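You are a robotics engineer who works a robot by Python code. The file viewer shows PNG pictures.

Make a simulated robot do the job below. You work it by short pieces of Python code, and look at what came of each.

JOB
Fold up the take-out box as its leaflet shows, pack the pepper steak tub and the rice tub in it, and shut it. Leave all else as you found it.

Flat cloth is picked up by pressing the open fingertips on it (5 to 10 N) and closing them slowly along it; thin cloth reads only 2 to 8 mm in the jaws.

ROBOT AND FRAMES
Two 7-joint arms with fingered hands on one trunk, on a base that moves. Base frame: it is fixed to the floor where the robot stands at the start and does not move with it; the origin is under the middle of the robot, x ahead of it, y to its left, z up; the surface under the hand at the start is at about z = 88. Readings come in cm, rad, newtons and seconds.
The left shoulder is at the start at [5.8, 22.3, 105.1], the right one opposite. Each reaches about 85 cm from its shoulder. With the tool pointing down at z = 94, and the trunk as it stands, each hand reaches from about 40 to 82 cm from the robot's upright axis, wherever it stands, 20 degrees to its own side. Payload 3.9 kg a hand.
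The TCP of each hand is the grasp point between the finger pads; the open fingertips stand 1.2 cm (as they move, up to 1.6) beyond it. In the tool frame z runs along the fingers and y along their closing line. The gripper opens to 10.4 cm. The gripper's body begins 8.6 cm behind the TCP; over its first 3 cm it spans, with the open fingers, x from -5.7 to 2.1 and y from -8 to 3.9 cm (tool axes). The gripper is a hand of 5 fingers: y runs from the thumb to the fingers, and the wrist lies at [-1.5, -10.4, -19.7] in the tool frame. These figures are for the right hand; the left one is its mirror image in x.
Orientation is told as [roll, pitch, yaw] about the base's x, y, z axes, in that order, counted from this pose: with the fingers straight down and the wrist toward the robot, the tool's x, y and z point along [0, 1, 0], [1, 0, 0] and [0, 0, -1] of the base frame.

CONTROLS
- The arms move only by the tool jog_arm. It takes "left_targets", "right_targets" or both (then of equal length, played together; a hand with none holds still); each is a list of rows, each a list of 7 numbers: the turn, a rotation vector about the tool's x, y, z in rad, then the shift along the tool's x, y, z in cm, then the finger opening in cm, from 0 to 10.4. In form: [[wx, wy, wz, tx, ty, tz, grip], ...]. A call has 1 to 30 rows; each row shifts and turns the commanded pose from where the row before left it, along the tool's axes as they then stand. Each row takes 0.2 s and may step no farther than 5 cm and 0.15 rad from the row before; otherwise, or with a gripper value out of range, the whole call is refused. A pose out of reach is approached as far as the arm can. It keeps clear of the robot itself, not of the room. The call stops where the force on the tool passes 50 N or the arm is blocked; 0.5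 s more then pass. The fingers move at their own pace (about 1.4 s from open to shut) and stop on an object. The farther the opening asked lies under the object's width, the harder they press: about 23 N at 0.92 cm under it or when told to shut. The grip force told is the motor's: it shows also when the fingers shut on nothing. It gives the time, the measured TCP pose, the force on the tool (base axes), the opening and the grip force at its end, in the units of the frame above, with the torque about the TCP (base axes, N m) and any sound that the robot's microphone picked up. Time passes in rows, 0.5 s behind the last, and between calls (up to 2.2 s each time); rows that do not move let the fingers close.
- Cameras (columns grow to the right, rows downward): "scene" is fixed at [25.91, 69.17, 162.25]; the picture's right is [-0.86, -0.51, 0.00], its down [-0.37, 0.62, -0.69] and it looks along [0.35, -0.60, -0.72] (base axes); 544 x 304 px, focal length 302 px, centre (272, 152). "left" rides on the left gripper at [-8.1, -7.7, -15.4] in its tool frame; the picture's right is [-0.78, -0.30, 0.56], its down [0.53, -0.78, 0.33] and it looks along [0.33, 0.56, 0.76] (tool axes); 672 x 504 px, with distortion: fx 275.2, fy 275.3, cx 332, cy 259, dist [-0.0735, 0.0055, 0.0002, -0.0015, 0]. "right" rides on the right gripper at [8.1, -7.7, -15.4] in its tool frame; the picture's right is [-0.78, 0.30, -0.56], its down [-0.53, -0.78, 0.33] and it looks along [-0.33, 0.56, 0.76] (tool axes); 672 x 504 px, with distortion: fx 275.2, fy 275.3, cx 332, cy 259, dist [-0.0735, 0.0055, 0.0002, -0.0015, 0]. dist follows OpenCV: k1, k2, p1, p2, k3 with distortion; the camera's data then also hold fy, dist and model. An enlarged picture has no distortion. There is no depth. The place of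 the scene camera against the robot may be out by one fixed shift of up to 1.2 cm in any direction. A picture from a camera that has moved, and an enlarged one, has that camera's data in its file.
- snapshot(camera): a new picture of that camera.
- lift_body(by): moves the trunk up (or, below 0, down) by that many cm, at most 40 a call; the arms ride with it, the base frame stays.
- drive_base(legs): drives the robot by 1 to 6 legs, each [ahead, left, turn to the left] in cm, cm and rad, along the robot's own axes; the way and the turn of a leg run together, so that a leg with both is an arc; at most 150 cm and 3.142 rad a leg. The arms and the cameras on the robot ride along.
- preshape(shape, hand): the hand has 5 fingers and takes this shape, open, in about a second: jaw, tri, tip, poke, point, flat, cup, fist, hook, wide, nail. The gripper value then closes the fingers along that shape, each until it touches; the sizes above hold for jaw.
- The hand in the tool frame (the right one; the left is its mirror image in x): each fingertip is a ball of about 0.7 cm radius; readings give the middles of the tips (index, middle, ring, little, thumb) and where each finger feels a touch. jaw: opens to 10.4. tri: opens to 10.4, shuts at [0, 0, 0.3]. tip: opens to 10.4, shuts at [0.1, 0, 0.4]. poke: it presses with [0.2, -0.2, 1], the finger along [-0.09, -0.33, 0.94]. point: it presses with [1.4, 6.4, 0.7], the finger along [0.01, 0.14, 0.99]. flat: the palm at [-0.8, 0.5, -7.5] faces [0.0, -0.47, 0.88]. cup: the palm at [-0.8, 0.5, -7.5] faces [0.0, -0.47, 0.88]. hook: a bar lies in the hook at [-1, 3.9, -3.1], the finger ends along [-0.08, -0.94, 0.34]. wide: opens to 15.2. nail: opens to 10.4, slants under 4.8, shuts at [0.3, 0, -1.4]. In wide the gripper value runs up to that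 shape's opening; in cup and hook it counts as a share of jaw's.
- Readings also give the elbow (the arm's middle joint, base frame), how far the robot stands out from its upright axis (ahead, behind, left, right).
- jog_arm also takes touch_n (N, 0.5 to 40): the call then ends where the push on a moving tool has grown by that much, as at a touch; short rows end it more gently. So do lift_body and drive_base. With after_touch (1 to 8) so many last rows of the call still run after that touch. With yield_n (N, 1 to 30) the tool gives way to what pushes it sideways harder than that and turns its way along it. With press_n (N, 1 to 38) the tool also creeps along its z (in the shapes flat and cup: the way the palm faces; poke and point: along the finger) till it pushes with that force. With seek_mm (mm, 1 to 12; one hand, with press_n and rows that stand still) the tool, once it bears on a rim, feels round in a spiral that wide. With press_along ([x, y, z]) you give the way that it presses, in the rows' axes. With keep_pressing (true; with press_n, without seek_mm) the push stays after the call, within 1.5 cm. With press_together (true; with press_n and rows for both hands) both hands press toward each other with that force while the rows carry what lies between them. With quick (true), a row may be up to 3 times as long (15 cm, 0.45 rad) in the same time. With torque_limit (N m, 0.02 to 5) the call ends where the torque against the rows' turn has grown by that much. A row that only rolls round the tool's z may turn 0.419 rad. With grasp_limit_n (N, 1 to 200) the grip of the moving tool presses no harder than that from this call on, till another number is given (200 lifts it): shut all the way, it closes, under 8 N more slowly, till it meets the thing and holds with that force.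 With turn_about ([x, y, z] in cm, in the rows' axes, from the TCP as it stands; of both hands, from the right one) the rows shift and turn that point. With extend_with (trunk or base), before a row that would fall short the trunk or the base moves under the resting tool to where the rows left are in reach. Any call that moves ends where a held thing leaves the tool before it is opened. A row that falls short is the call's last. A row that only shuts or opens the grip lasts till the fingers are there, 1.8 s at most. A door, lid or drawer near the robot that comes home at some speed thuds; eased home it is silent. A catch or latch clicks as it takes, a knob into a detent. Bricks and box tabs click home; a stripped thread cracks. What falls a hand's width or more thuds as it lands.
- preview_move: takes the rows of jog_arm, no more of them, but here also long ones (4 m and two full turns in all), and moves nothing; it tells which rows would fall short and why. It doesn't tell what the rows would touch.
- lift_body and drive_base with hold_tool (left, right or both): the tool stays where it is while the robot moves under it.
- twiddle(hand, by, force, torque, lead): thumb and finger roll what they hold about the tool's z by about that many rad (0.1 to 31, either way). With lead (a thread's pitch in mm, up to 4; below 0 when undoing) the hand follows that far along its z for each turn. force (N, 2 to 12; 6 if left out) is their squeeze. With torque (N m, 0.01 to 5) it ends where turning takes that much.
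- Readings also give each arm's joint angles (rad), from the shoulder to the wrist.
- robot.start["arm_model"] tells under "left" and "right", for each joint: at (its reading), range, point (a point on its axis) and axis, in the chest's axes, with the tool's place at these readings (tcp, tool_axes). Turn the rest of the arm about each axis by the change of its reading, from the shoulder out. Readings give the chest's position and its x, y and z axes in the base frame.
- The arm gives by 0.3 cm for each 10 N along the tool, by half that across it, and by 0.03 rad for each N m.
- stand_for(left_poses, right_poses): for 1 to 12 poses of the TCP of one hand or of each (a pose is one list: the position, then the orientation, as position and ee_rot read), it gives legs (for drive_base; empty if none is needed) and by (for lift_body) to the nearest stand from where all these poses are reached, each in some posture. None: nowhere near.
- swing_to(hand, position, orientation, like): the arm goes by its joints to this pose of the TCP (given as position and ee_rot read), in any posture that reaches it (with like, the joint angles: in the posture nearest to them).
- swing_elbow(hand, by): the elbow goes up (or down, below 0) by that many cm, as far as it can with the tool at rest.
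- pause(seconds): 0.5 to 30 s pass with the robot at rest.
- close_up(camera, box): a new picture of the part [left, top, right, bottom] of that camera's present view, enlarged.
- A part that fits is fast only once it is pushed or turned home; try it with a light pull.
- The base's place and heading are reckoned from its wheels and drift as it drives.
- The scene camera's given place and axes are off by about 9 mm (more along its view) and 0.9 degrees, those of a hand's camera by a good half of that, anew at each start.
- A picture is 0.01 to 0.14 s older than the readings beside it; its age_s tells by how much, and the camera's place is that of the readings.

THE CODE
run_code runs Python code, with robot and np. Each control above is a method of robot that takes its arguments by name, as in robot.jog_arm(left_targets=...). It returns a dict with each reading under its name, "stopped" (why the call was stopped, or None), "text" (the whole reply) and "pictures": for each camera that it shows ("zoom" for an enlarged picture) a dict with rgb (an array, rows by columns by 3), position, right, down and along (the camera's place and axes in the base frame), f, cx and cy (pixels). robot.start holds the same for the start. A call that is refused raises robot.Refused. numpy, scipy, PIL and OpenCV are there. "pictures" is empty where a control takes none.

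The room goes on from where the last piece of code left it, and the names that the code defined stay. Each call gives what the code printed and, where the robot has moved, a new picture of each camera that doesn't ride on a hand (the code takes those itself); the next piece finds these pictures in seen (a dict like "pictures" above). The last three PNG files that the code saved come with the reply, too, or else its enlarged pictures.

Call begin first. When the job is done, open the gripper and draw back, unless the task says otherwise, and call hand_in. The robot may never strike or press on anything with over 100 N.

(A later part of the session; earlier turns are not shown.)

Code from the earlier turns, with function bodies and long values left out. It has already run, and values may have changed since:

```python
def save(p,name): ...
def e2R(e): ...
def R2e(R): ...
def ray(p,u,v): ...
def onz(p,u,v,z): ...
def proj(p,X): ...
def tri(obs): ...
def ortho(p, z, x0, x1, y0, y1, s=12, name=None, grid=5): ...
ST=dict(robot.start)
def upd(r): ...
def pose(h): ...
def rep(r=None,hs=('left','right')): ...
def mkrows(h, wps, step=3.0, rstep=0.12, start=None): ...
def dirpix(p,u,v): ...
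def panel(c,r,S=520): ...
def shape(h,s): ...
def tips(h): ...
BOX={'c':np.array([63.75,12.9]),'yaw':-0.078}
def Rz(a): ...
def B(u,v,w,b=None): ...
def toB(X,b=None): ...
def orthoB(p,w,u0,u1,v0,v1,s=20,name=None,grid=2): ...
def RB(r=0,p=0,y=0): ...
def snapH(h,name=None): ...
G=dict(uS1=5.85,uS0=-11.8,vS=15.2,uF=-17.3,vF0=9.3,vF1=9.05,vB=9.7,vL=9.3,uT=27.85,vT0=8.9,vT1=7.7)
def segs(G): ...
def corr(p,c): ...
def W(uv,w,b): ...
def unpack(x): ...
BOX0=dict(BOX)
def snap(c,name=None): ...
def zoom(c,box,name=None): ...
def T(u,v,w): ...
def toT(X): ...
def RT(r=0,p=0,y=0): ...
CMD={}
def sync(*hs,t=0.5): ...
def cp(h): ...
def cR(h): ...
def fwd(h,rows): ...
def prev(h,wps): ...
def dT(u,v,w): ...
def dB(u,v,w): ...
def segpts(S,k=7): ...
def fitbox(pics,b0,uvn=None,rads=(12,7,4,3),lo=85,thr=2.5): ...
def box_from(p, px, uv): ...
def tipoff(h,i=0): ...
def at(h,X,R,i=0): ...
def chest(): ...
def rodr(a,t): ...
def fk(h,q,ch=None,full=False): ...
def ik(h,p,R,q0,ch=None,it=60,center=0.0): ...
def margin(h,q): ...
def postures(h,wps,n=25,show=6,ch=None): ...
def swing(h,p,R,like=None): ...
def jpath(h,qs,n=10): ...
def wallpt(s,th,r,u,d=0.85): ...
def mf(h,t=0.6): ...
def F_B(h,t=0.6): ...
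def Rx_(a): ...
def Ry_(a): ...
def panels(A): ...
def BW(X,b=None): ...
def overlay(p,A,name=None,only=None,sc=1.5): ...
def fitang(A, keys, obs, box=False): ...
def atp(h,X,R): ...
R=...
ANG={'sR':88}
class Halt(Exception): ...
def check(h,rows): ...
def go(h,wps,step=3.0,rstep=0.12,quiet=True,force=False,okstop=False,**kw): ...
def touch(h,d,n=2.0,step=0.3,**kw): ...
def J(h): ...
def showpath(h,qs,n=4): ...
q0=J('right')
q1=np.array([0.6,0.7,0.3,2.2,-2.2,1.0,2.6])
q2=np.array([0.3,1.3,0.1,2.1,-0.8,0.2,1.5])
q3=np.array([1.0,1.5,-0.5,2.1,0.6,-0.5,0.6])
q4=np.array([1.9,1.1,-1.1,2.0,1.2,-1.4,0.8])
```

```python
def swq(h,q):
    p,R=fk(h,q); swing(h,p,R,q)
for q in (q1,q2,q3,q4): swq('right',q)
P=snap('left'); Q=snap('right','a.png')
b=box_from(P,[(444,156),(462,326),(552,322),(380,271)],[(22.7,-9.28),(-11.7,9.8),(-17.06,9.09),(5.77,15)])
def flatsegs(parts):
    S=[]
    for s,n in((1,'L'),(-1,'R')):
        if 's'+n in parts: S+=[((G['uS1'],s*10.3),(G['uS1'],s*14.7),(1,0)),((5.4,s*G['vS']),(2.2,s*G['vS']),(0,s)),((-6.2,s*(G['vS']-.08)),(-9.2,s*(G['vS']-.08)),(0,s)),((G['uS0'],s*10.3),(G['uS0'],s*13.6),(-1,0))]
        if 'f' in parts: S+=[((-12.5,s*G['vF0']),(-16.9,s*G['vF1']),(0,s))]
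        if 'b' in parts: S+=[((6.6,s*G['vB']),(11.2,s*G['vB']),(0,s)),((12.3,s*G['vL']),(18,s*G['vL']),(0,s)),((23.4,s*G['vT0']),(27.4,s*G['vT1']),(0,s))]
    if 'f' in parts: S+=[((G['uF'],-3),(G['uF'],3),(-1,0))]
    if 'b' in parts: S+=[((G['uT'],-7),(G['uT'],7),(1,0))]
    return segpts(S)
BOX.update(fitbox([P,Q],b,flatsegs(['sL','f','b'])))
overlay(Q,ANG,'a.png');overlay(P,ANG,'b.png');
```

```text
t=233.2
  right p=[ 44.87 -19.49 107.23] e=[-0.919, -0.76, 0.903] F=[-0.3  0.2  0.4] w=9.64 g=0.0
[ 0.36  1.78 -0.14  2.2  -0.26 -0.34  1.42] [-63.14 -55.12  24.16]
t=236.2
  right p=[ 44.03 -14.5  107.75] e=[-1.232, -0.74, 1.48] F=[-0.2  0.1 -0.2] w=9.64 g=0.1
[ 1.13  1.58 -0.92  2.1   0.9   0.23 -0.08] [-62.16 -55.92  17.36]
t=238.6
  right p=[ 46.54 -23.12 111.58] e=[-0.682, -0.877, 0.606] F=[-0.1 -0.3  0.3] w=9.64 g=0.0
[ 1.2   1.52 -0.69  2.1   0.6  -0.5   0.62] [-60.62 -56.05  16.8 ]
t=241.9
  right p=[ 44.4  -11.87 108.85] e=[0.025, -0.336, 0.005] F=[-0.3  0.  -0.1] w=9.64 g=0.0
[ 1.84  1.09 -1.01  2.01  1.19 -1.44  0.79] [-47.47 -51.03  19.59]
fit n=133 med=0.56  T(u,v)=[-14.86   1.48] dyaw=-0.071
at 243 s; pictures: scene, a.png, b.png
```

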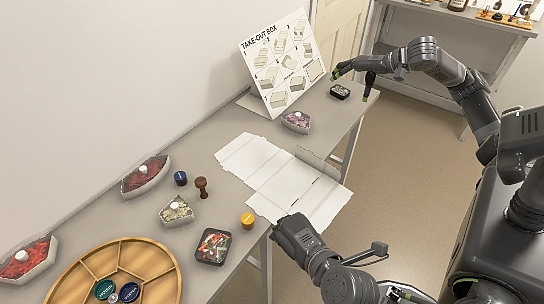

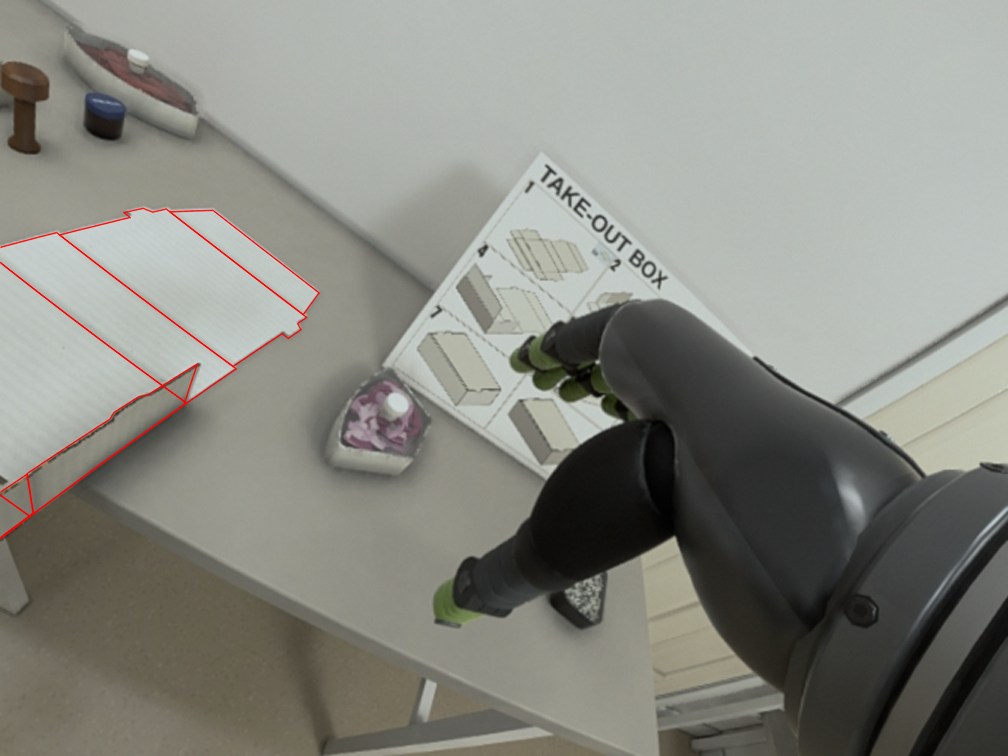

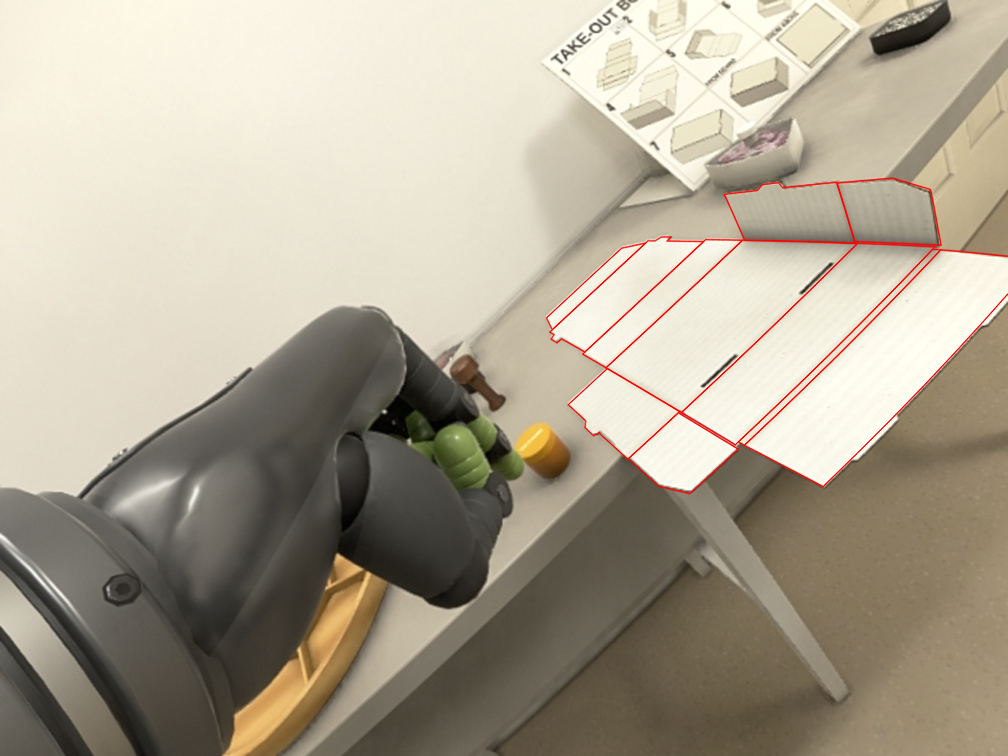

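```python
go('right',[(B(2,-4,14),RB(),10.4),(B(5.5,0,5),RB(0,-0.01,0))]); sync('right')
go('right',[(B(5.5,0,2.0),None)],step=1)
r=touch('right',[0,0,-1.5],n=2,step=0.2)
def slide(h,b1,n=12,f=4):
    p,R=CMD[h]; Rd=Rz(b1['yaw']-BOX['yaw']); p1=B(0,0,0,b1)+Rd@(p-B(0,0,0))
    r=go(h,[(None,None,None,4),(p1,Rd@R,None,n),(None,None,None,2)],press_n=f,quiet=False)
    BOX.update(b1)
slide('right',{'c':T(-15.4,-1.5,0)[:2],'yaw':BOX0['yaw']})
P=snap('left'); Q=snap('right')
BOX.update(fitbox([P,Q],BOX,flatsegs(['sL','f','b'])))
overlay(Q,ANG,'a.png',sc=1);overlay(P,ANG,'b.png',sc=1);
```

```text
t=251.6 STOP:stopped in row 6 (right hand): the force on the tool changed by as much as was asked; the commanded pose now lies on the row's line, as far along as the tool got
  right p=[54.49 14.37 89.3 ] e=[-0.002, -0.011, -0.162] F=[-0.5  0.3  2.4] w=9.70 g=0.0
  | right_touch: [-, [-0.85, 6.22, 1.26], -, -, -]
  | right joints allow a turn about the tool's z of: [1.396, -2.094]
  | stopped in row 6 (right hand): the force on the tool changed by as much as was asked; the commanded pose now lies on the row's line, as far along as the tool got
t=255.7
  right p=[53.69 11.77 89.26] e=[0.0, -0.017, -0.089] F=[-0.7  1.3  4.1] w=9.65 g=0.0
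  | left_mean force: [-0.19, 0.13, -0.32]
  | right_mean force: [-0.11, 1.14, 3.21]
  | right_touch: [-, [-1.29, 5.99, 1.11], -, -, -]
  | right joints allow a turn about the tool's z of: [1.571, -2.094]
fit n=118 med=0.29  T(u,v)=[-15.13  -0.21] dyaw=-0.086
at 256 s; pictures: scene, a.png, b.png
```

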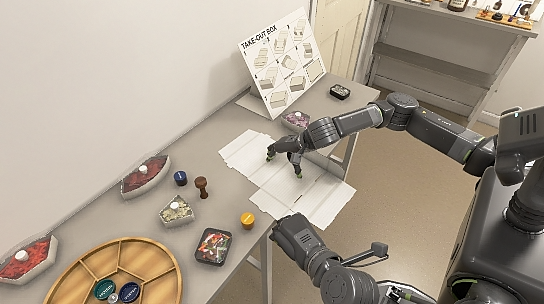

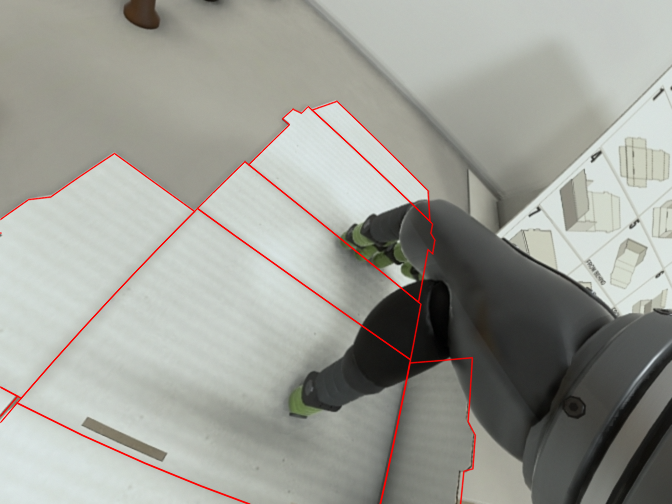

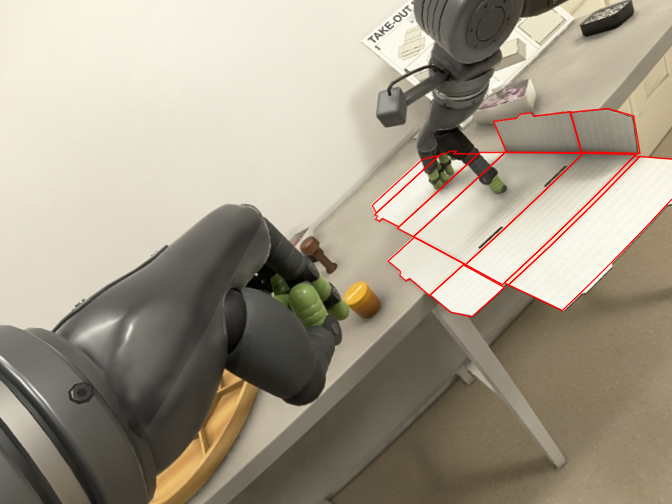

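```python
sync('left')
Rl=RB(0,-1.15,-0.8)
go('left',[atp('left',B(-15,16,4),Rl)]); sync('left')
go('left',[atp('left',B(-14.7,11.5,0.1),Rl)],step=1); sync('left'); print(toB(tips('left')[0]))
go('left',[atp('left',B(-14.7,9.95-2.2,0.1),Rl)],step=0.3,touch_n=5)
go('left',[atp('left',B(-15,13,0.5),Rl),atp('left',B(-14,19,4),Rl)],step=1); sync('left')
P=snap('left'); Q=snap('right')
BOX.update(fitbox([P,Q],{'c':T(-15.2,-1.2,0)[:2],'yaw':BOX0['yaw']},flatsegs(['sL','f','b'])))
overlay(Q,ANG,'a.png',sc=1);overlay(P,ANG,'b.png',sc=1);
```

```text
[-14.59  11.3   -0.01]
fit n=87 med=0.34  T(u,v)=[-15.21  -1.19] dyaw=-0.019
at 274 s; pictures: scene, a.png, b.png
```

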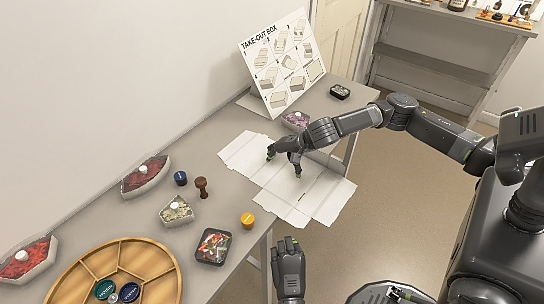

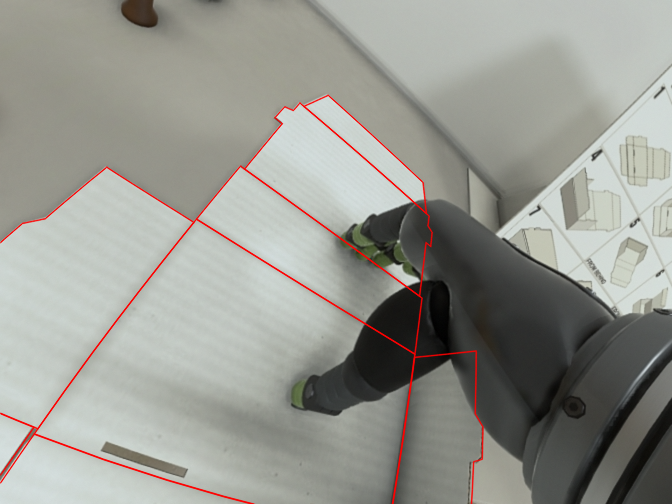

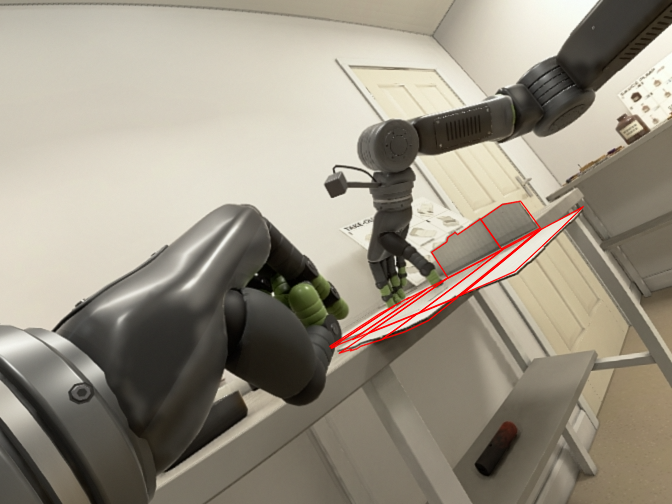

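```python
go('right',[(cp('right')+[0,0,.8],None),(B(5.3,0,2.0),RB(0,-0.04,0))],step=.5)
touch('right',[0,0,-1.2],n=2,step=0.2)
r=go('right',[(None,None,None,12)],press_n=10,keep_pressing=True,quiet=False)
Rl=RB(0,-1.3,-0.8)
go('left',[atp('left',B(-9,20,1),Rl),atp('left',B(-6.5,18,-1.8),Rl)],step=1,touch_n=4); sync('left')
go('left',[atp('left',B(-5.1,16,-2.2),Rl),atp('left',B(-4.9,13.3,-2.2),Rl)],step=0.6,touch_n=4)
print(F_B('left'),toB(tips('left')[0]))
for th,r_,u,R in ((20,3.7,-4.9,Rl),(50,3.9,-4.5,Rl),(65,4.1,-4.0,RB(0,-1.25,-0.85)),(80,4.1,-3.5,RB(0,-1.2,-0.9)),(95,4.1,-3.2,RB(0,-1.15,-.95)),(110,4.2,-3.0,RB(0,-1.05,-1.0)),(122,4.3,-3.0,RB(0,-1.0,-1.0))):
    r=go('left',[atp('left',wallpt(1,th,r_,u),R)],step=0.4,rstep=0.04,touch_n=8)
    print(th,F_B('left'),toB(tips('left')[0]),ST['left_fingertips'][0],r.get('left_touch'),J('left'))
Q=snap('right'); overlay(Q,{'sR':88,'sL':122},'a.png',sc=1)
go('left',[atp('left',wallpt(1,100,4.4,-3),R),atp('left',B(-4.5,14.5,5.5),R)],step=0.6); mf('left',1.0)
Q2=snap('right'); overlay(Q2,{'sR':88,'sL':88},'b.png',sc=1);
```

```text
t=278.8 STOP:stopped in row 5 (right hand): the force on the tool changed by as much as was asked; the commanded pose now lies on the row's line, as far along as the tool got
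  right p=[53.74 12.17 89.16] e=[0.002, -0.03, -0.11] F=[0.3 0.6 1.1] w=9.48 g=0.1
  | right_touch: [-, -, -, -, [-0.01, -6.04, 0.74]]
  | right joints allow a turn about the tool's z of: [1.571, -2.094]
  | stopped in row 5 (right hand): the force on the tool changed by as much as was asked; the commanded pose now lies on the row's line, as far along as the tool got
t=281.6
  right p=[53.77 12.13 89.12] e=[0.002, -0.032, -0.114] F=[-1.3 -2.3  9.6] w=9.46 g=0.1
  | left_mean force: [0.21, -0.02, 0.05]
  | right_mean force: [-0.89, -0.64, 8.61]
  | right_still pressing with: 10
  | right_touch: [-, [-1.26, 6.17, 1.2], -, -, [0.17, -6.33, 0.74]]
  | right joints allow a turn about the tool's z of: [1.571, -2.094]
t=289.9 STOP:stopped in row 10 (left hand): the force on the tool changed by as much as was asked; the commanded pose now lies on the row's line, as far along as the tool got
  left p=[45.12 28.   85.93] e=[0.018, -1.301, -0.934] F=[-0.6  1.7 -0.1] w=0.01 g=0.1
  | left_touch: [[-0.9, 1.16, -3.6], -, -, -, -]
  | right_still pressing with: 10
  | right_touch: [-, [-1.16, 6.23, 1.14], -, -, [0.16, -6.26, 0.72]]
  | left joints allow a turn about the tool's z of: [5.236, -0.524]
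  | stopped in row 10 (left hand): the force on the tool changed by as much as was asked; the commanded pose now lies on the row's line, as far along as the tool got
Traceback (most recent call last):
  File "code38", line 7, in <module>
    go('left',[atp('left',B(-5.1,16,-2.2),Rl),atp('left',B(-4.9,13.3,-2.2),Rl)],step=0.6,touch_n=4)
    ~~^^^^^^^^^^^^^^^^^^^^^^^^^^^^^^^^^^^^^^^^^^^^^^^^^^^^^^^^^^^^^^^^^^^^^^^^^^^^^^^^^^^^^^^^^^^^^
  File "code31", line 31, in go
    raise Halt('stopped')
Halt: stopped
at 290 s; pictures: scene
```

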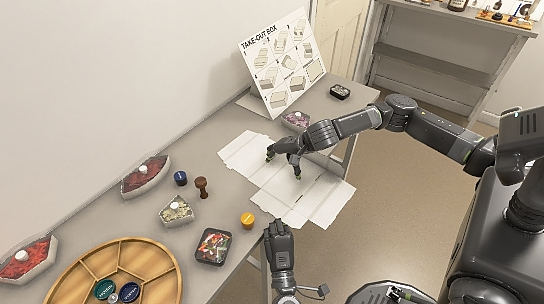

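```python
print(F_B('left'),toB(tips('left')[0]),ST['left_fingertips'][0],J('left'))
P=snap('left'); Q=snap('right')
overlay(Q,ANG,'a.png',sc=1);overlay(P,ANG,'b.png',sc=1); zoom('left',[280,200,480,350],'c.png');
```

```text
[-0.42  1.15  0.13] [-4.81 14.47 -2.01] [-0.22, 0.12, 0.29] [ 0.19  0.24  0.08  1.88  2.03 -0.8  -1.47]
at 294 s; pictures: scene, a.png, b.png, c.png
```

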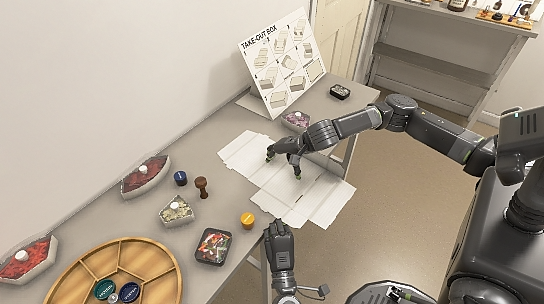

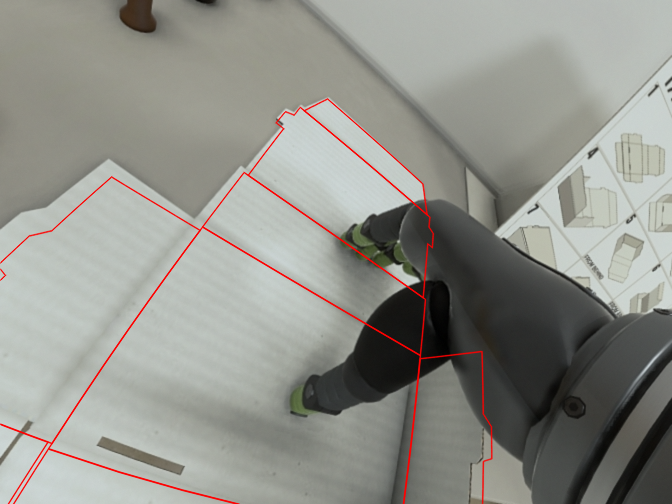

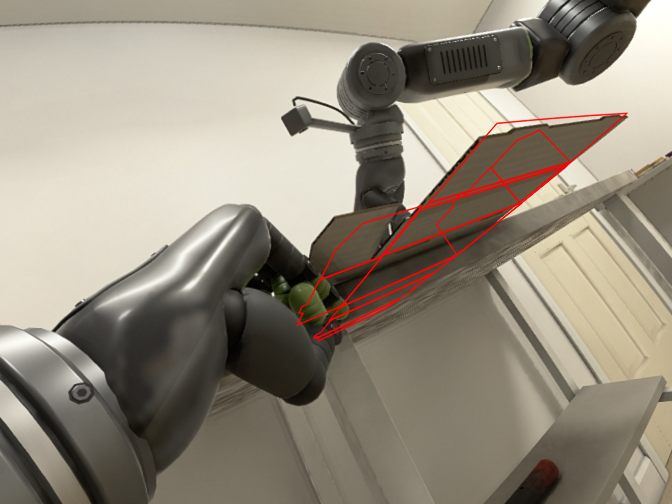

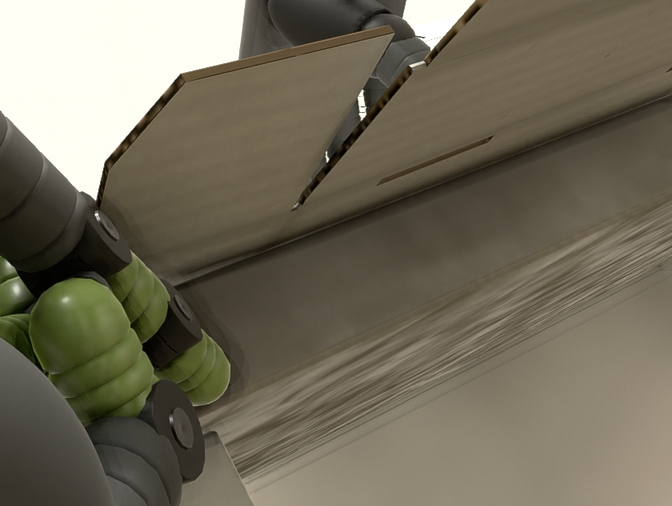

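```python
BOX.update(fitbox([Q],BOX,flatsegs(['b'])))
go('left',[atp('left',B(-4.9,14.2,-0.6),Rl)],step=0.4,touch_n=8)
for th,r_,u,R in ((20,3.8,-4.9,Rl),(50,3.9,-4.5,Rl),(65,4.1,-4.0,RB(0,-1.25,-0.85)),(80,4.1,-3.5,RB(0,-1.2,-0.9)),(95,4.1,-3.2,RB(0,-1.15,-.95)),(110,4.2,-3.0,RB(0,-1.05,-1.0)),(122,4.3,-3.0,RB(0,-1.0,-1.0))):
    r=go('left',[atp('left',wallpt(1,th,r_,u),R)],step=0.4,rstep=0.04,touch_n=8)
    print(th,F_B('left'),toB(tips('left')[0]),ST['left_fingertips'][0],r.get('left_touch'),J('left'))
Q=snap('right'); overlay(Q,{'sR':88,'sL':122},'a.png',sc=1)
go('left',[atp('left',wallpt(1,100,4.4,-3),R),atp('left',B(-4.5,14.5,5.5),R)],step=0.6); mf('left',1.0)
Q2=snap('right'); overlay(Q2,{'sR':88,'sL':88},'b.png',sc=1);
```

```text
fit n=32 med=0.08  T(u,v)=[-15.04  -0.43] dyaw=-0.051
20 [-0.    0.59 -0.77] [-4.39 13.47  1.05] [-0.07, 0.72, 0.52] [[-0.61, 2.09, -1.54], None, None, None, None] [ 0.23  0.27  0.06  1.92  1.98 -0.73 -1.37]
50 [-0.72  0.77 -1.04] [-4.93 13.04  2.08] [-0.42, -0.71, -0.12] [[-0.85, 0.97, -1.48], None, None, None, None] [ 0.26  0.29  0.03  1.96  1.93 -0.68 -1.28]
65 [-0.49  1.2  -0.47] [-4.2  12.46  2.93] [-0.26, -0.64, 0.02] [[-0.76, 0.78, -1.14], None, None, None, None] [ 0.34  0.37 -0.02  1.94  1.9  -0.7  -1.17]
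80 [-0.45  1.04 -0.85] [-3.86 11.64  3.47] [-0.32, -0.62, -0.05] [[-0.73, 0.03, 0.19], None, None, None, None] [ 0.41  0.41 -0.07  1.92  1.87 -0.72 -1.09]
95 [-0.16  1.64 -0.44] [-3.5  10.35  4.06] [-0.37, -0.41, -0.05] [[-0.56, -0.52, 0.87], None, None, None, None] [ 0.48  0.46 -0.14  1.9   1.86 -0.72 -1.02]
110 [0.01 1.2  0.06] [-3.3   9.21  3.82] [-0.33, -0.5, 0.18] [[-0.53, -0.44, 0.88], None, None, None, None] [ 0.56  0.52 -0.21  1.89  1.79 -0.75 -0.89]
122 [-0.01  1.06  0.95] [-3.38  8.46  3.75] [-0.29, -0.78, 0.03] [[-0.62, -0.43, 1.0], None, None, None, None] [ 0.6   0.54 -0.26  1.91  1.71 -0.73 -0.81]
at 318 s; pictures: scene, a.png, b.png
```

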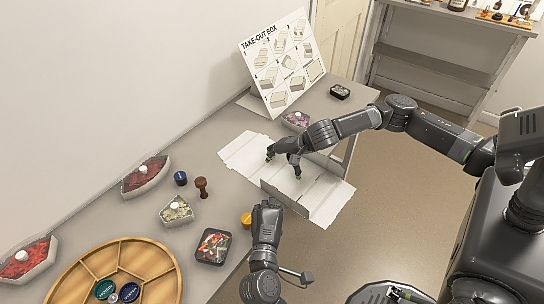

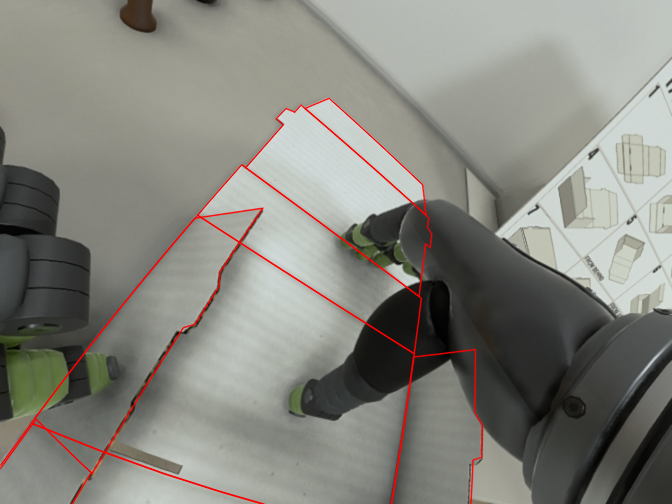

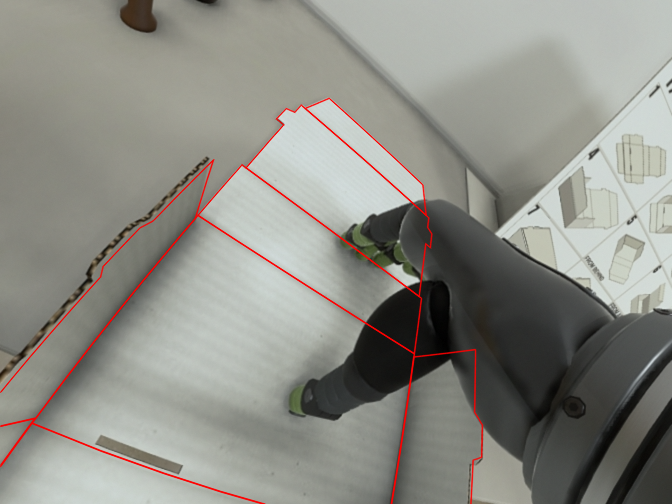

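```python
R=RB(0,-1.0,-1.0)
go('left',[atp('left',wallpt(1,90,4.2,-3),R),atp('left',wallpt(1,110,4.2,-3),R),atp('left',wallpt(1,126,4.3,-3),R),(None,None,None,2)],step=0.4,touch_n=8)
go('left',[atp('left',wallpt(1,100,4.4,-3),R),atp('left',B(-4.5,14.5,5.5),R),atp('left',B(-9,18,12),R)],step=0.8); mf('left',1.0)
def elbow(h,by):
    r=upd(robot.swing_elbow(hand=h,by=by)); sync(h); print(J(h),toT(ST[h+'_elbow']))
elbow('left',15)
shape('left','point'); sync('left'); print(ST['left_fingertips'])
Q2=snap('right'); overlay(Q2,{'sR':88,'sL':88},'b.png',sc=1);
def earpt(s,ph,r,w,d=0.85):
    ph=np.radians(ph)
    return B(-5.65-r*np.cos(ph)-d*np.sin(ph), s*(9.62-r*np.sin(ph)+d*np.cos(ph)), w)
PT={'left':np.array([-1.43,6.73,-0.25]),'right':np.array([1.43,6.73,-0.25])}
def atq(h,X,R): return (np.array(X)-R@PT[h],R)
def earway(h,s,phs,pitch=-0.55,w=3.0,r=4.2):
    return [atq(h,earpt(s,ph,r,w),RB(0,pitch,-s*np.interp(ph,[0,125],[1.05,-0.1]))) for ph in phs]
wE=[atq('left',B(-11,14,8),RB(0,-.55,-1.05)),atq('left',B(-10.3,12,3.2),RB(0,-.55,-1.05))]+earway('left',1,range(0,130,15))
print(check('left',mkrows('left',wE,start=CMD['left'])))
```

```text
[ 0.74  1.3  -0.52  2.05  2.8  -0.47 -1.35] [-59.19  52.99   9.42]
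[[-1.48, 6.13, -0.02], [0.99, -0.7, -5.7], [2.47, -0.99, -6.15], [3.64, -1.04, -6.67], [-1.82, 3.04, -2.66]]
(False, 'left hand would fall short: row 16, 17, 18, 19 (row 16: joint 4 at its end (1 is at the shoulder); short by 0.7 cm and 0.07 rad; another posture of the arm reaches the last pose; with extend_with the robot looks for a place from which the rows are in reach)\nleft fingertips at the last pose, as now bent (base frame): [[45.0, 19.6, 90.3], [36.4, 22.8, 91.6], [36.0, 24.3, 91.9], [35.8, 25.6, 92.3], [40.9, 19.6, 91.0]]')
at 335 s; pictures: scene, b.png
```

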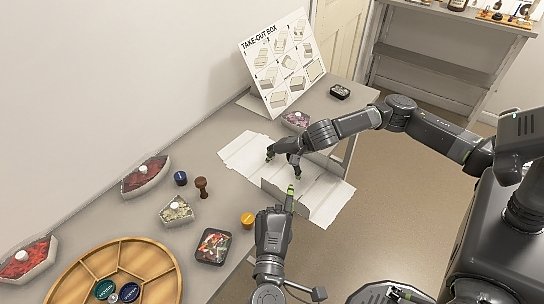

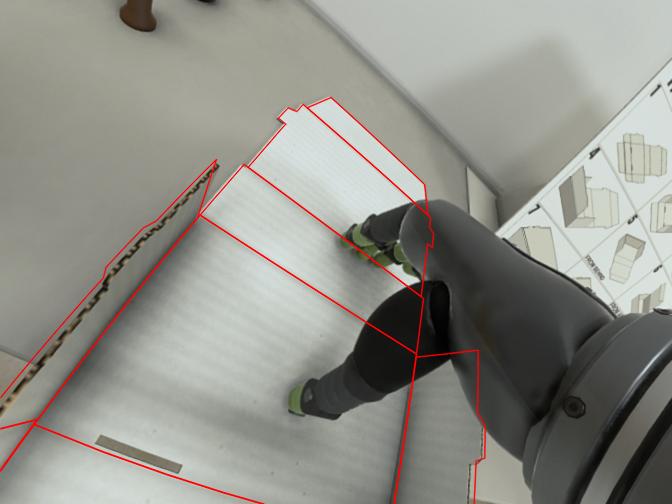

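```python
ANG={'sR':88,'sL':91}
go('right',[(cp('right')+[0,0,1.5],None)],step=.5)
r=upd(robot.drive_base(legs=[[-10,0,0]],hold_tool='both')); rep(r); sync('left','right'); print(J('left'),J('right'))
Q=snap('right'); P=snap('left')
BOX.update(fitbox([Q,P],BOX,flatsegs(['b','f'])))
overlay(Q,ANG,'a.png',sc=1);overlay(P,ANG,'b.png',sc=1)
wE=[atq('left',B(-11,14,8),RB(0,-.55,-1.05)),atq('left',B(-10.3,12,3.2),RB(0,-.55,-1.05))]+earway('left',1,range(0,130,15))
print(check('left',mkrows('left',wE,start=CMD['left'])))
```

```text
t=341.4
  left p=[ 42.83  32.71 100.01] e=[-0.002, -1.002, -1.136] F=[ 0.4  0.  -0.6] w=9.63 g=0.0
  right p=[54.27 11.98 89.93] e=[0.001, -0.035, -0.111] F=[0.6 0.4 0.1] w=10.19 g=0.0
[ 1.09  1.03 -0.74  1.67  2.59 -0.62 -1.22] [ 1.74  0.13 -1.37  1.01  0.92 -1.31  0.94]
fit n=90 med=0.90  T(u,v)=[-14.58  -0.5 ] dyaw=-0.052
(True, 'every row is in reach\nleft fingertips at the last pose, as now bent (base frame): [[45.4, 19.6, 90.4], [36.8, 22.8, 91.7], [36.4, 24.3, 91.9], [36.3, 25.5, 92.4], [41.3, 19.6, 91.1]]')
at 342 s; pictures: scene, a.png, b.png
```

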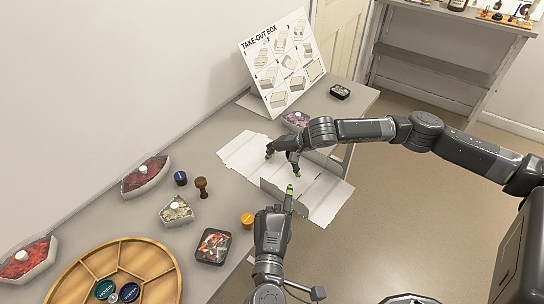

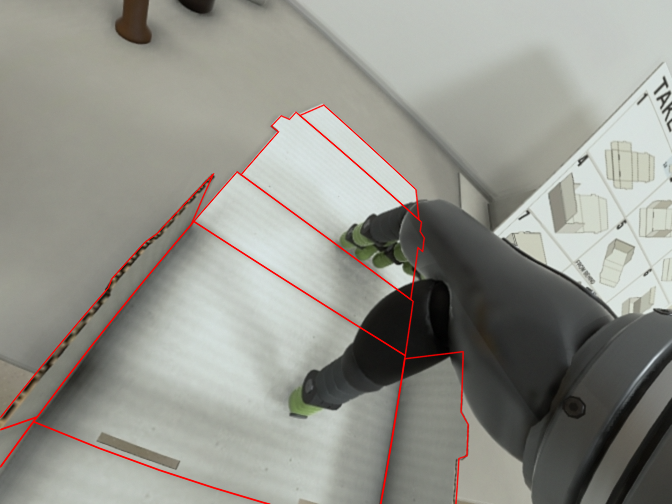

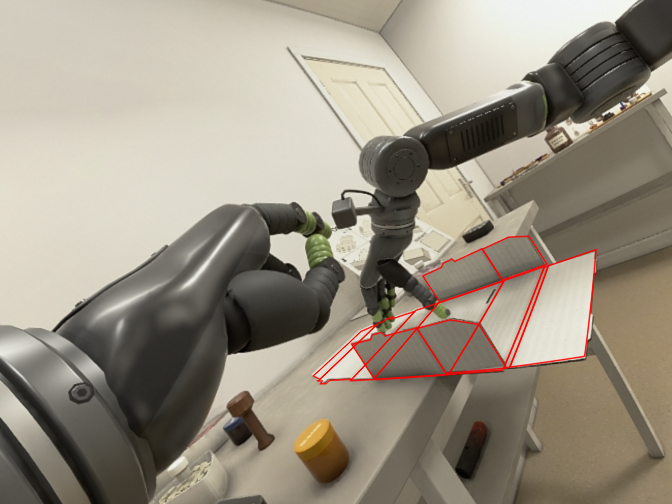

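```python
def hold(h,u=5.3,v=0,f=10):
    go(h,[(B(u,v,2.1),RB(0,-0.04,0))],step=1)
    r=go(h,[(cp(h)+[0,0,-1.5],None)],step=.2,touch_n=2,okstop=True) if False else None
    import io,contextlib
    with contextlib.redirect_stdout(io.StringIO()): touch(h,[0,0,-1.5],n=2,step=0.2)
    r=go(h,[(None,None,None,10)],press_n=f,keep_pressing=True)
    print('hold',toB(pose(h)[0]),r[h+'_contact_force'],r.get(h+'_touch'))
hold('right')
PT['left']=np.array([-1.45,6.4,-0.1]); PT['right']=np.array([1.45,6.4,-0.1])
go('left',[atq('left',B(-11,14,8),RB(0,-.55,-1.05))]); sync('left')
go('left',[atq('left',B(-10.0,12,3.2),RB(0,-.55,-1.05))],step=1,touch_n=5)
for phs in ([0,15,30],[45,60],[75,90],[105,124]):
    r=go('left',earway('left',1,phs),step=0.4,rstep=0.05,touch_n=7)
    print(phs[-1],F_B('left'),toB(tips('left')[0]),ST['left_fingertips'][0],r.get('left_touch'),J('left'))
    if phs[-1]==60: P=snap('left'); overlay(P,{'sR':88,'sL':91,'eL':60},'c.png',sc=1)
Q=snap('right'); overlay(Q,{'sR':88,'sL':91,'eL':124},'a.png',sc=1)
go('left',earway('left',1,[105,90])+[atq('left',B(-9.5,6,4),RB(0,-.55,-0.2))],step=0.6); mf('left',1)
Q=snap('right'); overlay(Q,{'sR':88,'sL':91,'eL':90},'b.png',sc=1);
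```

```text
hold [ 5.16 -0.02  1.2 ] [-2.9, -1.5, 11.1] [None, [-1.01, 6.35, 1.14], None, None, [0.25, -6.44, 0.61]]
30 [-0.28  0.89 -0.15] [-9.8   8.06  2.77] [-1.32, 6.29, 0.1] [[-1.83, 6.83, 0.56], None, None, None, None] [ 1.35  1.09 -1.27  2.01  1.29 -0.4   0.09]
60 [-0.47  0.6   0.21] [-8.64  6.34  2.84] [-1.39, 6.22, 0.06] [[-1.03, 7.0, 0.51], None, None, None, None] [ 1.16  0.95 -1.07  2.18  0.55 -0.78  0.81]
90 [-0.26  0.1   0.05] [-6.7   5.28  2.76] [-1.35, 6.16, 0.01] [[-1.0, 6.9, 0.47], None, None, None, None] [ 1.14  0.72 -1.08  2.2   0.22 -1.22  1.06]
124 [-0.4  -0.05  0.19] [-4.09  5.41  2.92] [-1.43, 6.26, 0.0] [[-1.01, 6.82, 0.54], None, None, None, None] [ 1.15  0.46 -1.11  2.1  -0.01 -1.6   1.17]
at 370 s; pictures: scene, c.png, a.png, b.png
```

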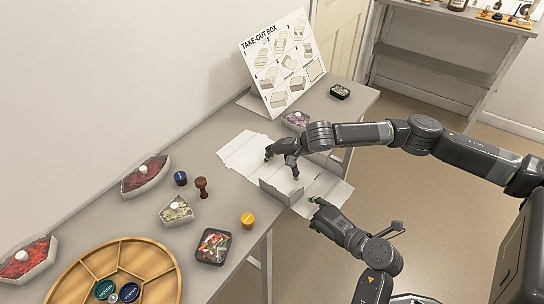

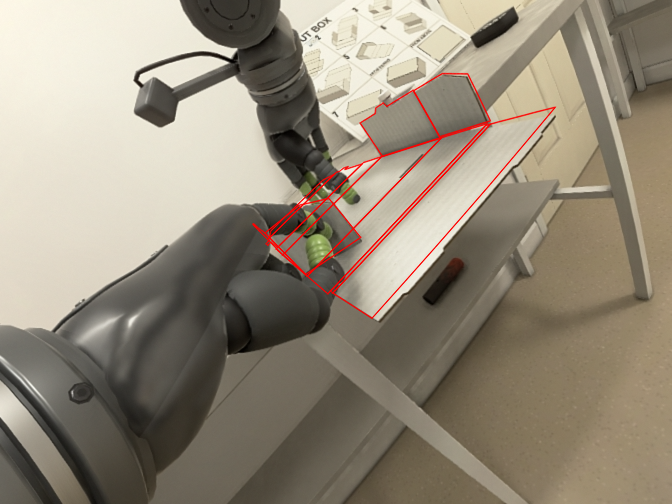

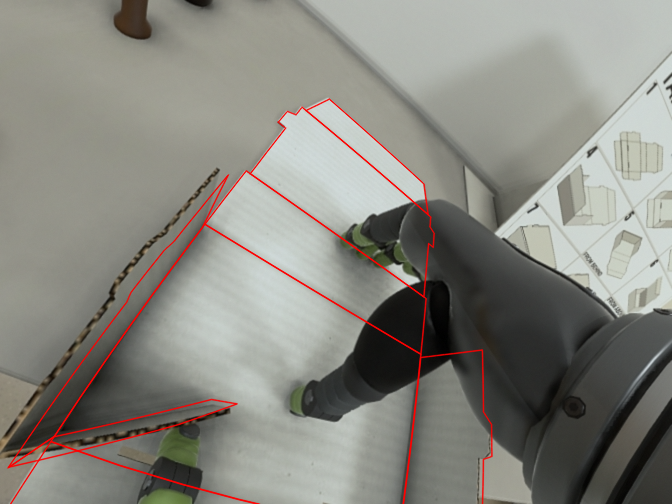

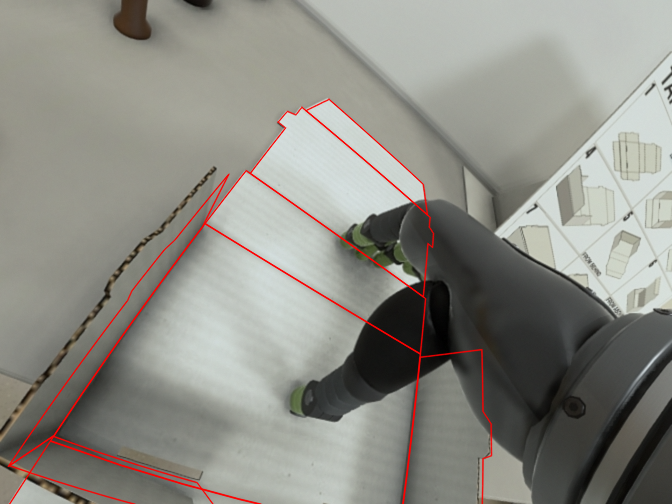

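```python
ANG={'sR':88,'sL':88,'eL':80}
go('left',[atq('left',B(-12,8,8),RB(0,-.55,-0.3)),(B(-14,18,15),RB(0,-0.3,-0.3))],step=2)
sync('right')
go('right',[(cp('right')+[0,0,3],None),(B(3,-2,13),RB()),(B(-12,-20,15),RB(0,-.4,0.6))],step=2)
shape('right','point'); shape('left','jaw'); sync('left','right')
Q=snap('right'); P=snap('left')
BOX.update(fitbox([Q,P],BOX,flatsegs(['b','f'])))
overlay(Q,ANG,'a.png');overlay(P,ANG,'b.png'); print(J('left'),J('right'),ST['right_fingertips'][0])
```

```text
fit n=109 med=0.38  T(u,v)=[-14.43  -0.54] dyaw=-0.052
[ 1.57  0.92 -0.83  2.06  1.15 -1.42  0.65] [ 1.62  1.14 -0.99  2.1   1.3  -1.05  0.49] [1.46, 6.31, -0.03]
at 383 s; pictures: scene, a.png, b.png
```

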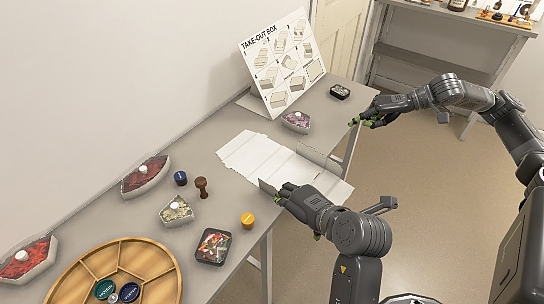

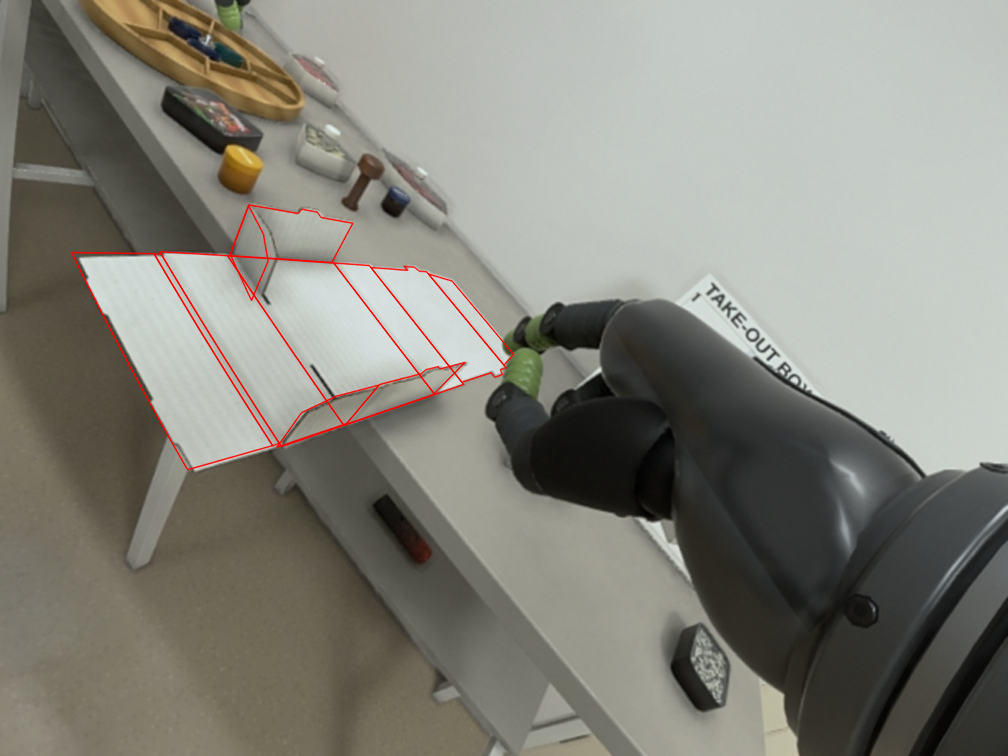

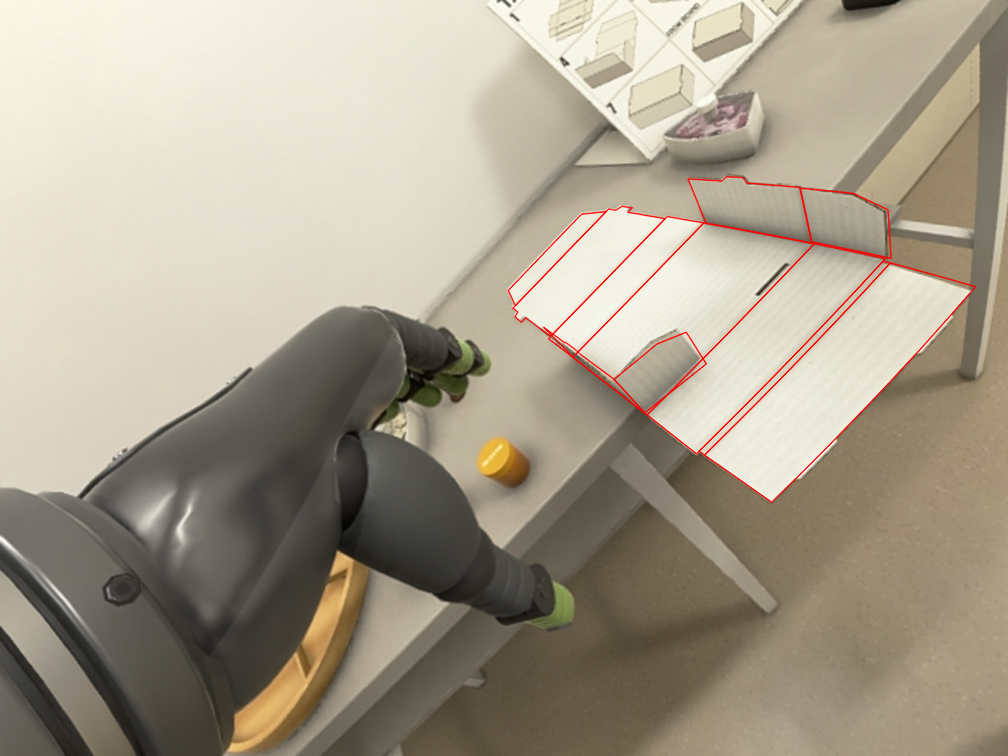

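```python
ANG={'sR':88,'sL':88,'eL':86}
go('left',[(B(3,3,14),RB(),10.4),(B(5.3,0,6),RB(0,-0.04,0))]); sync('left')
hold('left')
go('right',[atq('right',B(-11,-14,8),RB(0,-.55,1.05))]); sync('right')
go('right',[atq('right',B(-10.0,-12,3.2),RB(0,-.55,1.05))],step=1,touch_n=5)
for phs in ([0,15,30],[45,60],[75,90],[105,124]):
    r=go('right',earway('right',-1,phs),step=0.4,rstep=0.05,touch_n=7)
    print(phs[-1],F_B('right'),toB(tips('right')[0]),ST['right_fingertips'][0],r.get('right_touch'),J('right'))
go('right',earway('right',-1,[105,90])+[atq('right',B(-9.5,-6,4),RB(0,-.55,0.2)),atq('right',B(-12,-10,9),RB(0,-.5,0.3))],step=0.8); sync('right')
ANG['eR']=86
Q=snap('right'); P=snap('left')
overlay(Q,ANG,'a.png');overlay(P,ANG,'b.png');
```

```text
hold [5.17 0.12 1.25] [-2.4, 0.4, 9.4] [None, [0.8, 6.13, 1.14], None, None, [-0.28, -6.5, 0.73]]
30 [-0.01 -0.24 -0.21] [-9.41 -8.35  3.07] [1.41, 6.26, -0.1] [[1.87, 6.57, 0.57], None, None, None, None] [ 1.16  1.07 -1.07  2.14  0.83 -0.56  0.54]
60 [-0.64 -0.26 -0.02] [-8.18 -6.3   3.19] [1.48, 6.3, -0.13] [[1.07, 6.93, 0.55], None, None, None, None] [ 1.07  0.86 -1.    2.25  0.36 -1.01  0.94]
90 [-0.6   0.02  0.24] [-6.3  -5.41  2.94] [1.39, 6.22, 0.04] [[0.95, 6.98, 0.48], None, None, None, None] [ 1.07  0.61 -1.03  2.23  0.09 -1.42  1.08]
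124 [-0.44  0.33  0.59] [-3.63 -5.72  2.98] [1.28, 6.23, -0.02] [[1.16, 7.0, 0.47], None, None, None, None] [ 1.13  0.37 -1.1   2.06 -0.12 -1.76  1.19]
at 417 s; pictures: scene, a.png, b.png
```

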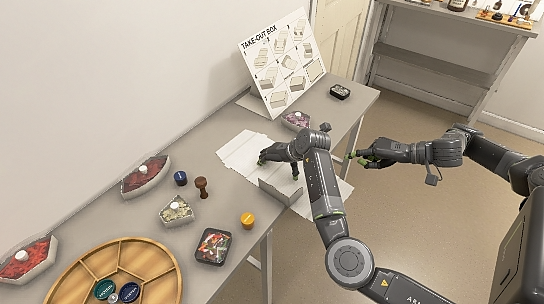

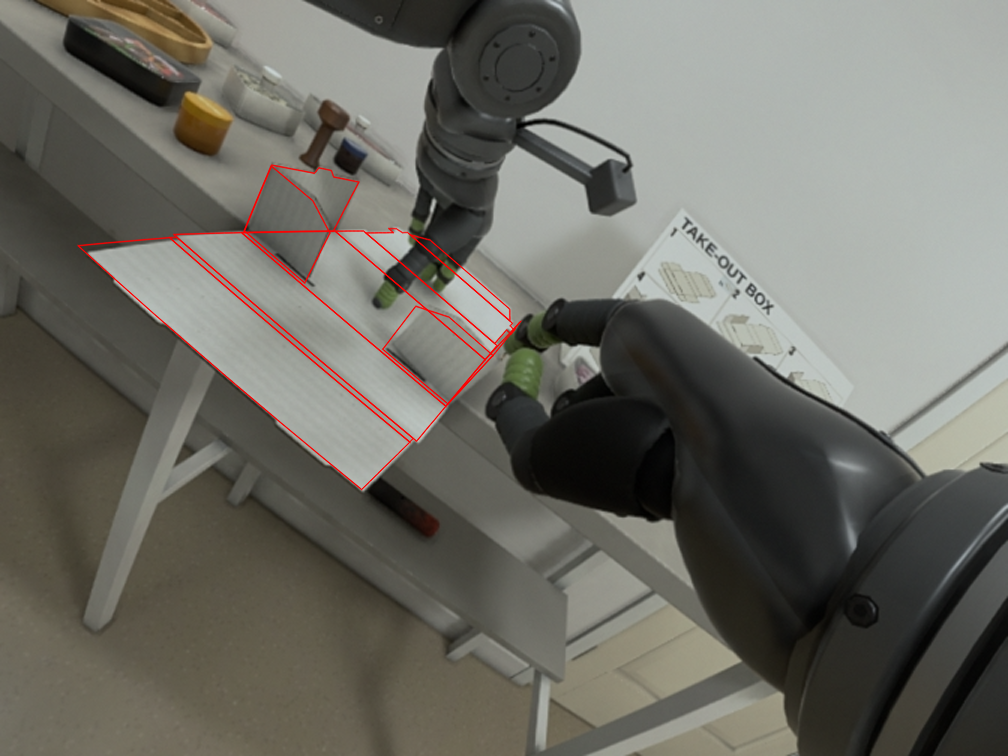

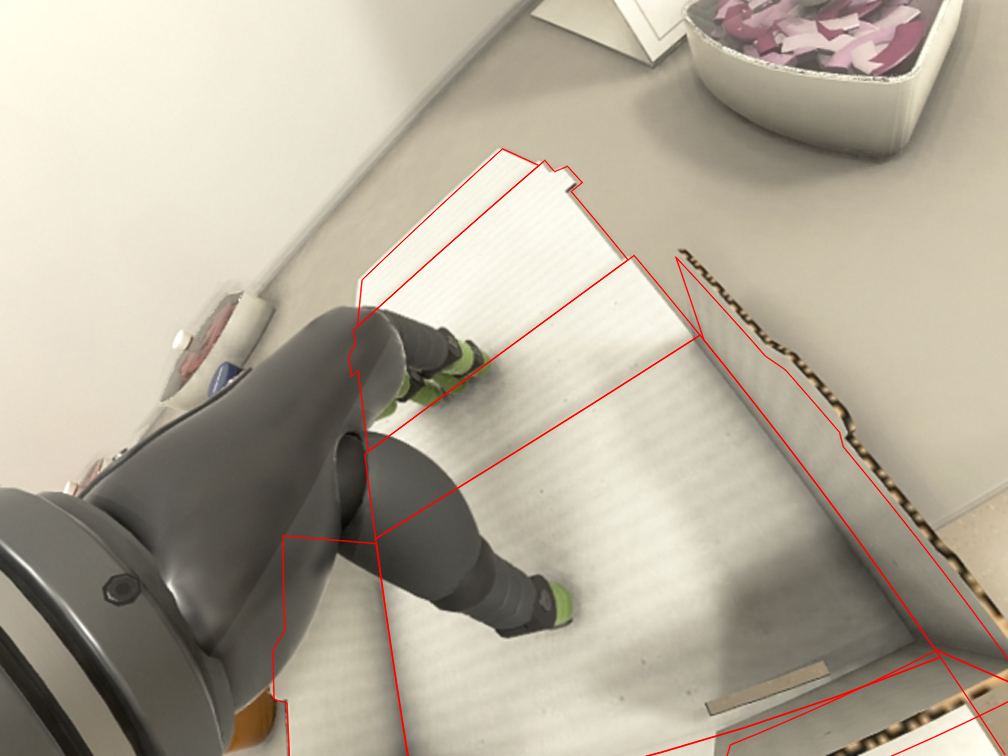

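```python
go('right',[(B(-24,-16,10),RB(0,-.7,0.3))]); shape('right','jaw'); sync('left','right')
RLh=RB(0,0,-1.5)@rodr(np.array([1.,0,0]),0.0)
RLh=Rz(-1.5)@RB(0,-0.04,0)
go('left',[(cp('left')+[0,0,3],None),(B(4,0,11),RB()),(B(2.8,0,11),RLh)],step=2); sync('left')
P=snap('left'); Q=snap('right')
BOX.update(fitbox([Q,P],BOX,flatsegs(['b','f'])))
overlay(P,ANG,'a.png'); overlay(Q,ANG,'b.png'); print(J('left'),J('right'),toT(ST['left_elbow']),toT(ST['right_elbow']))
```

```text
Traceback (most recent call last):
  File "code46", line 2, in <module>
    go('right',[(B(-24,-16,10),RB(0,-.7,0.3))]); shape('right','jaw'); sync('left','right')
    ~~^^^^^^^^^^^^^^^^^^^^^^^^^^^^^^^^^^^^^^^^^
  File "code31", line 20, in go
    if not ok: raise Halt('preview: '+t)
               ^^^^^^^^^^^^^^^^^^^^^^^^^
Halt: preview: right hand would fall short: row 1, 2, 3, 4 (row 1: joint 4 at its end (1 is at the shoulder); short by 0.8 cm and 0.017 rad; the last pose is in reach with the trunk moved by 15.0 cm; with extend_with the robot looks for a place from which the rows are in reach)
right fingertips at the last pose, as now bent (base frame): [[27.6, 3.1, 102.0], [19.1, -0.7, 101.9], [18.7, -2.2, 102.2], [18.8, -3.5, 102.5], [23.3, 2.8, 102.0]]
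at 419 s; pictures: scene
```

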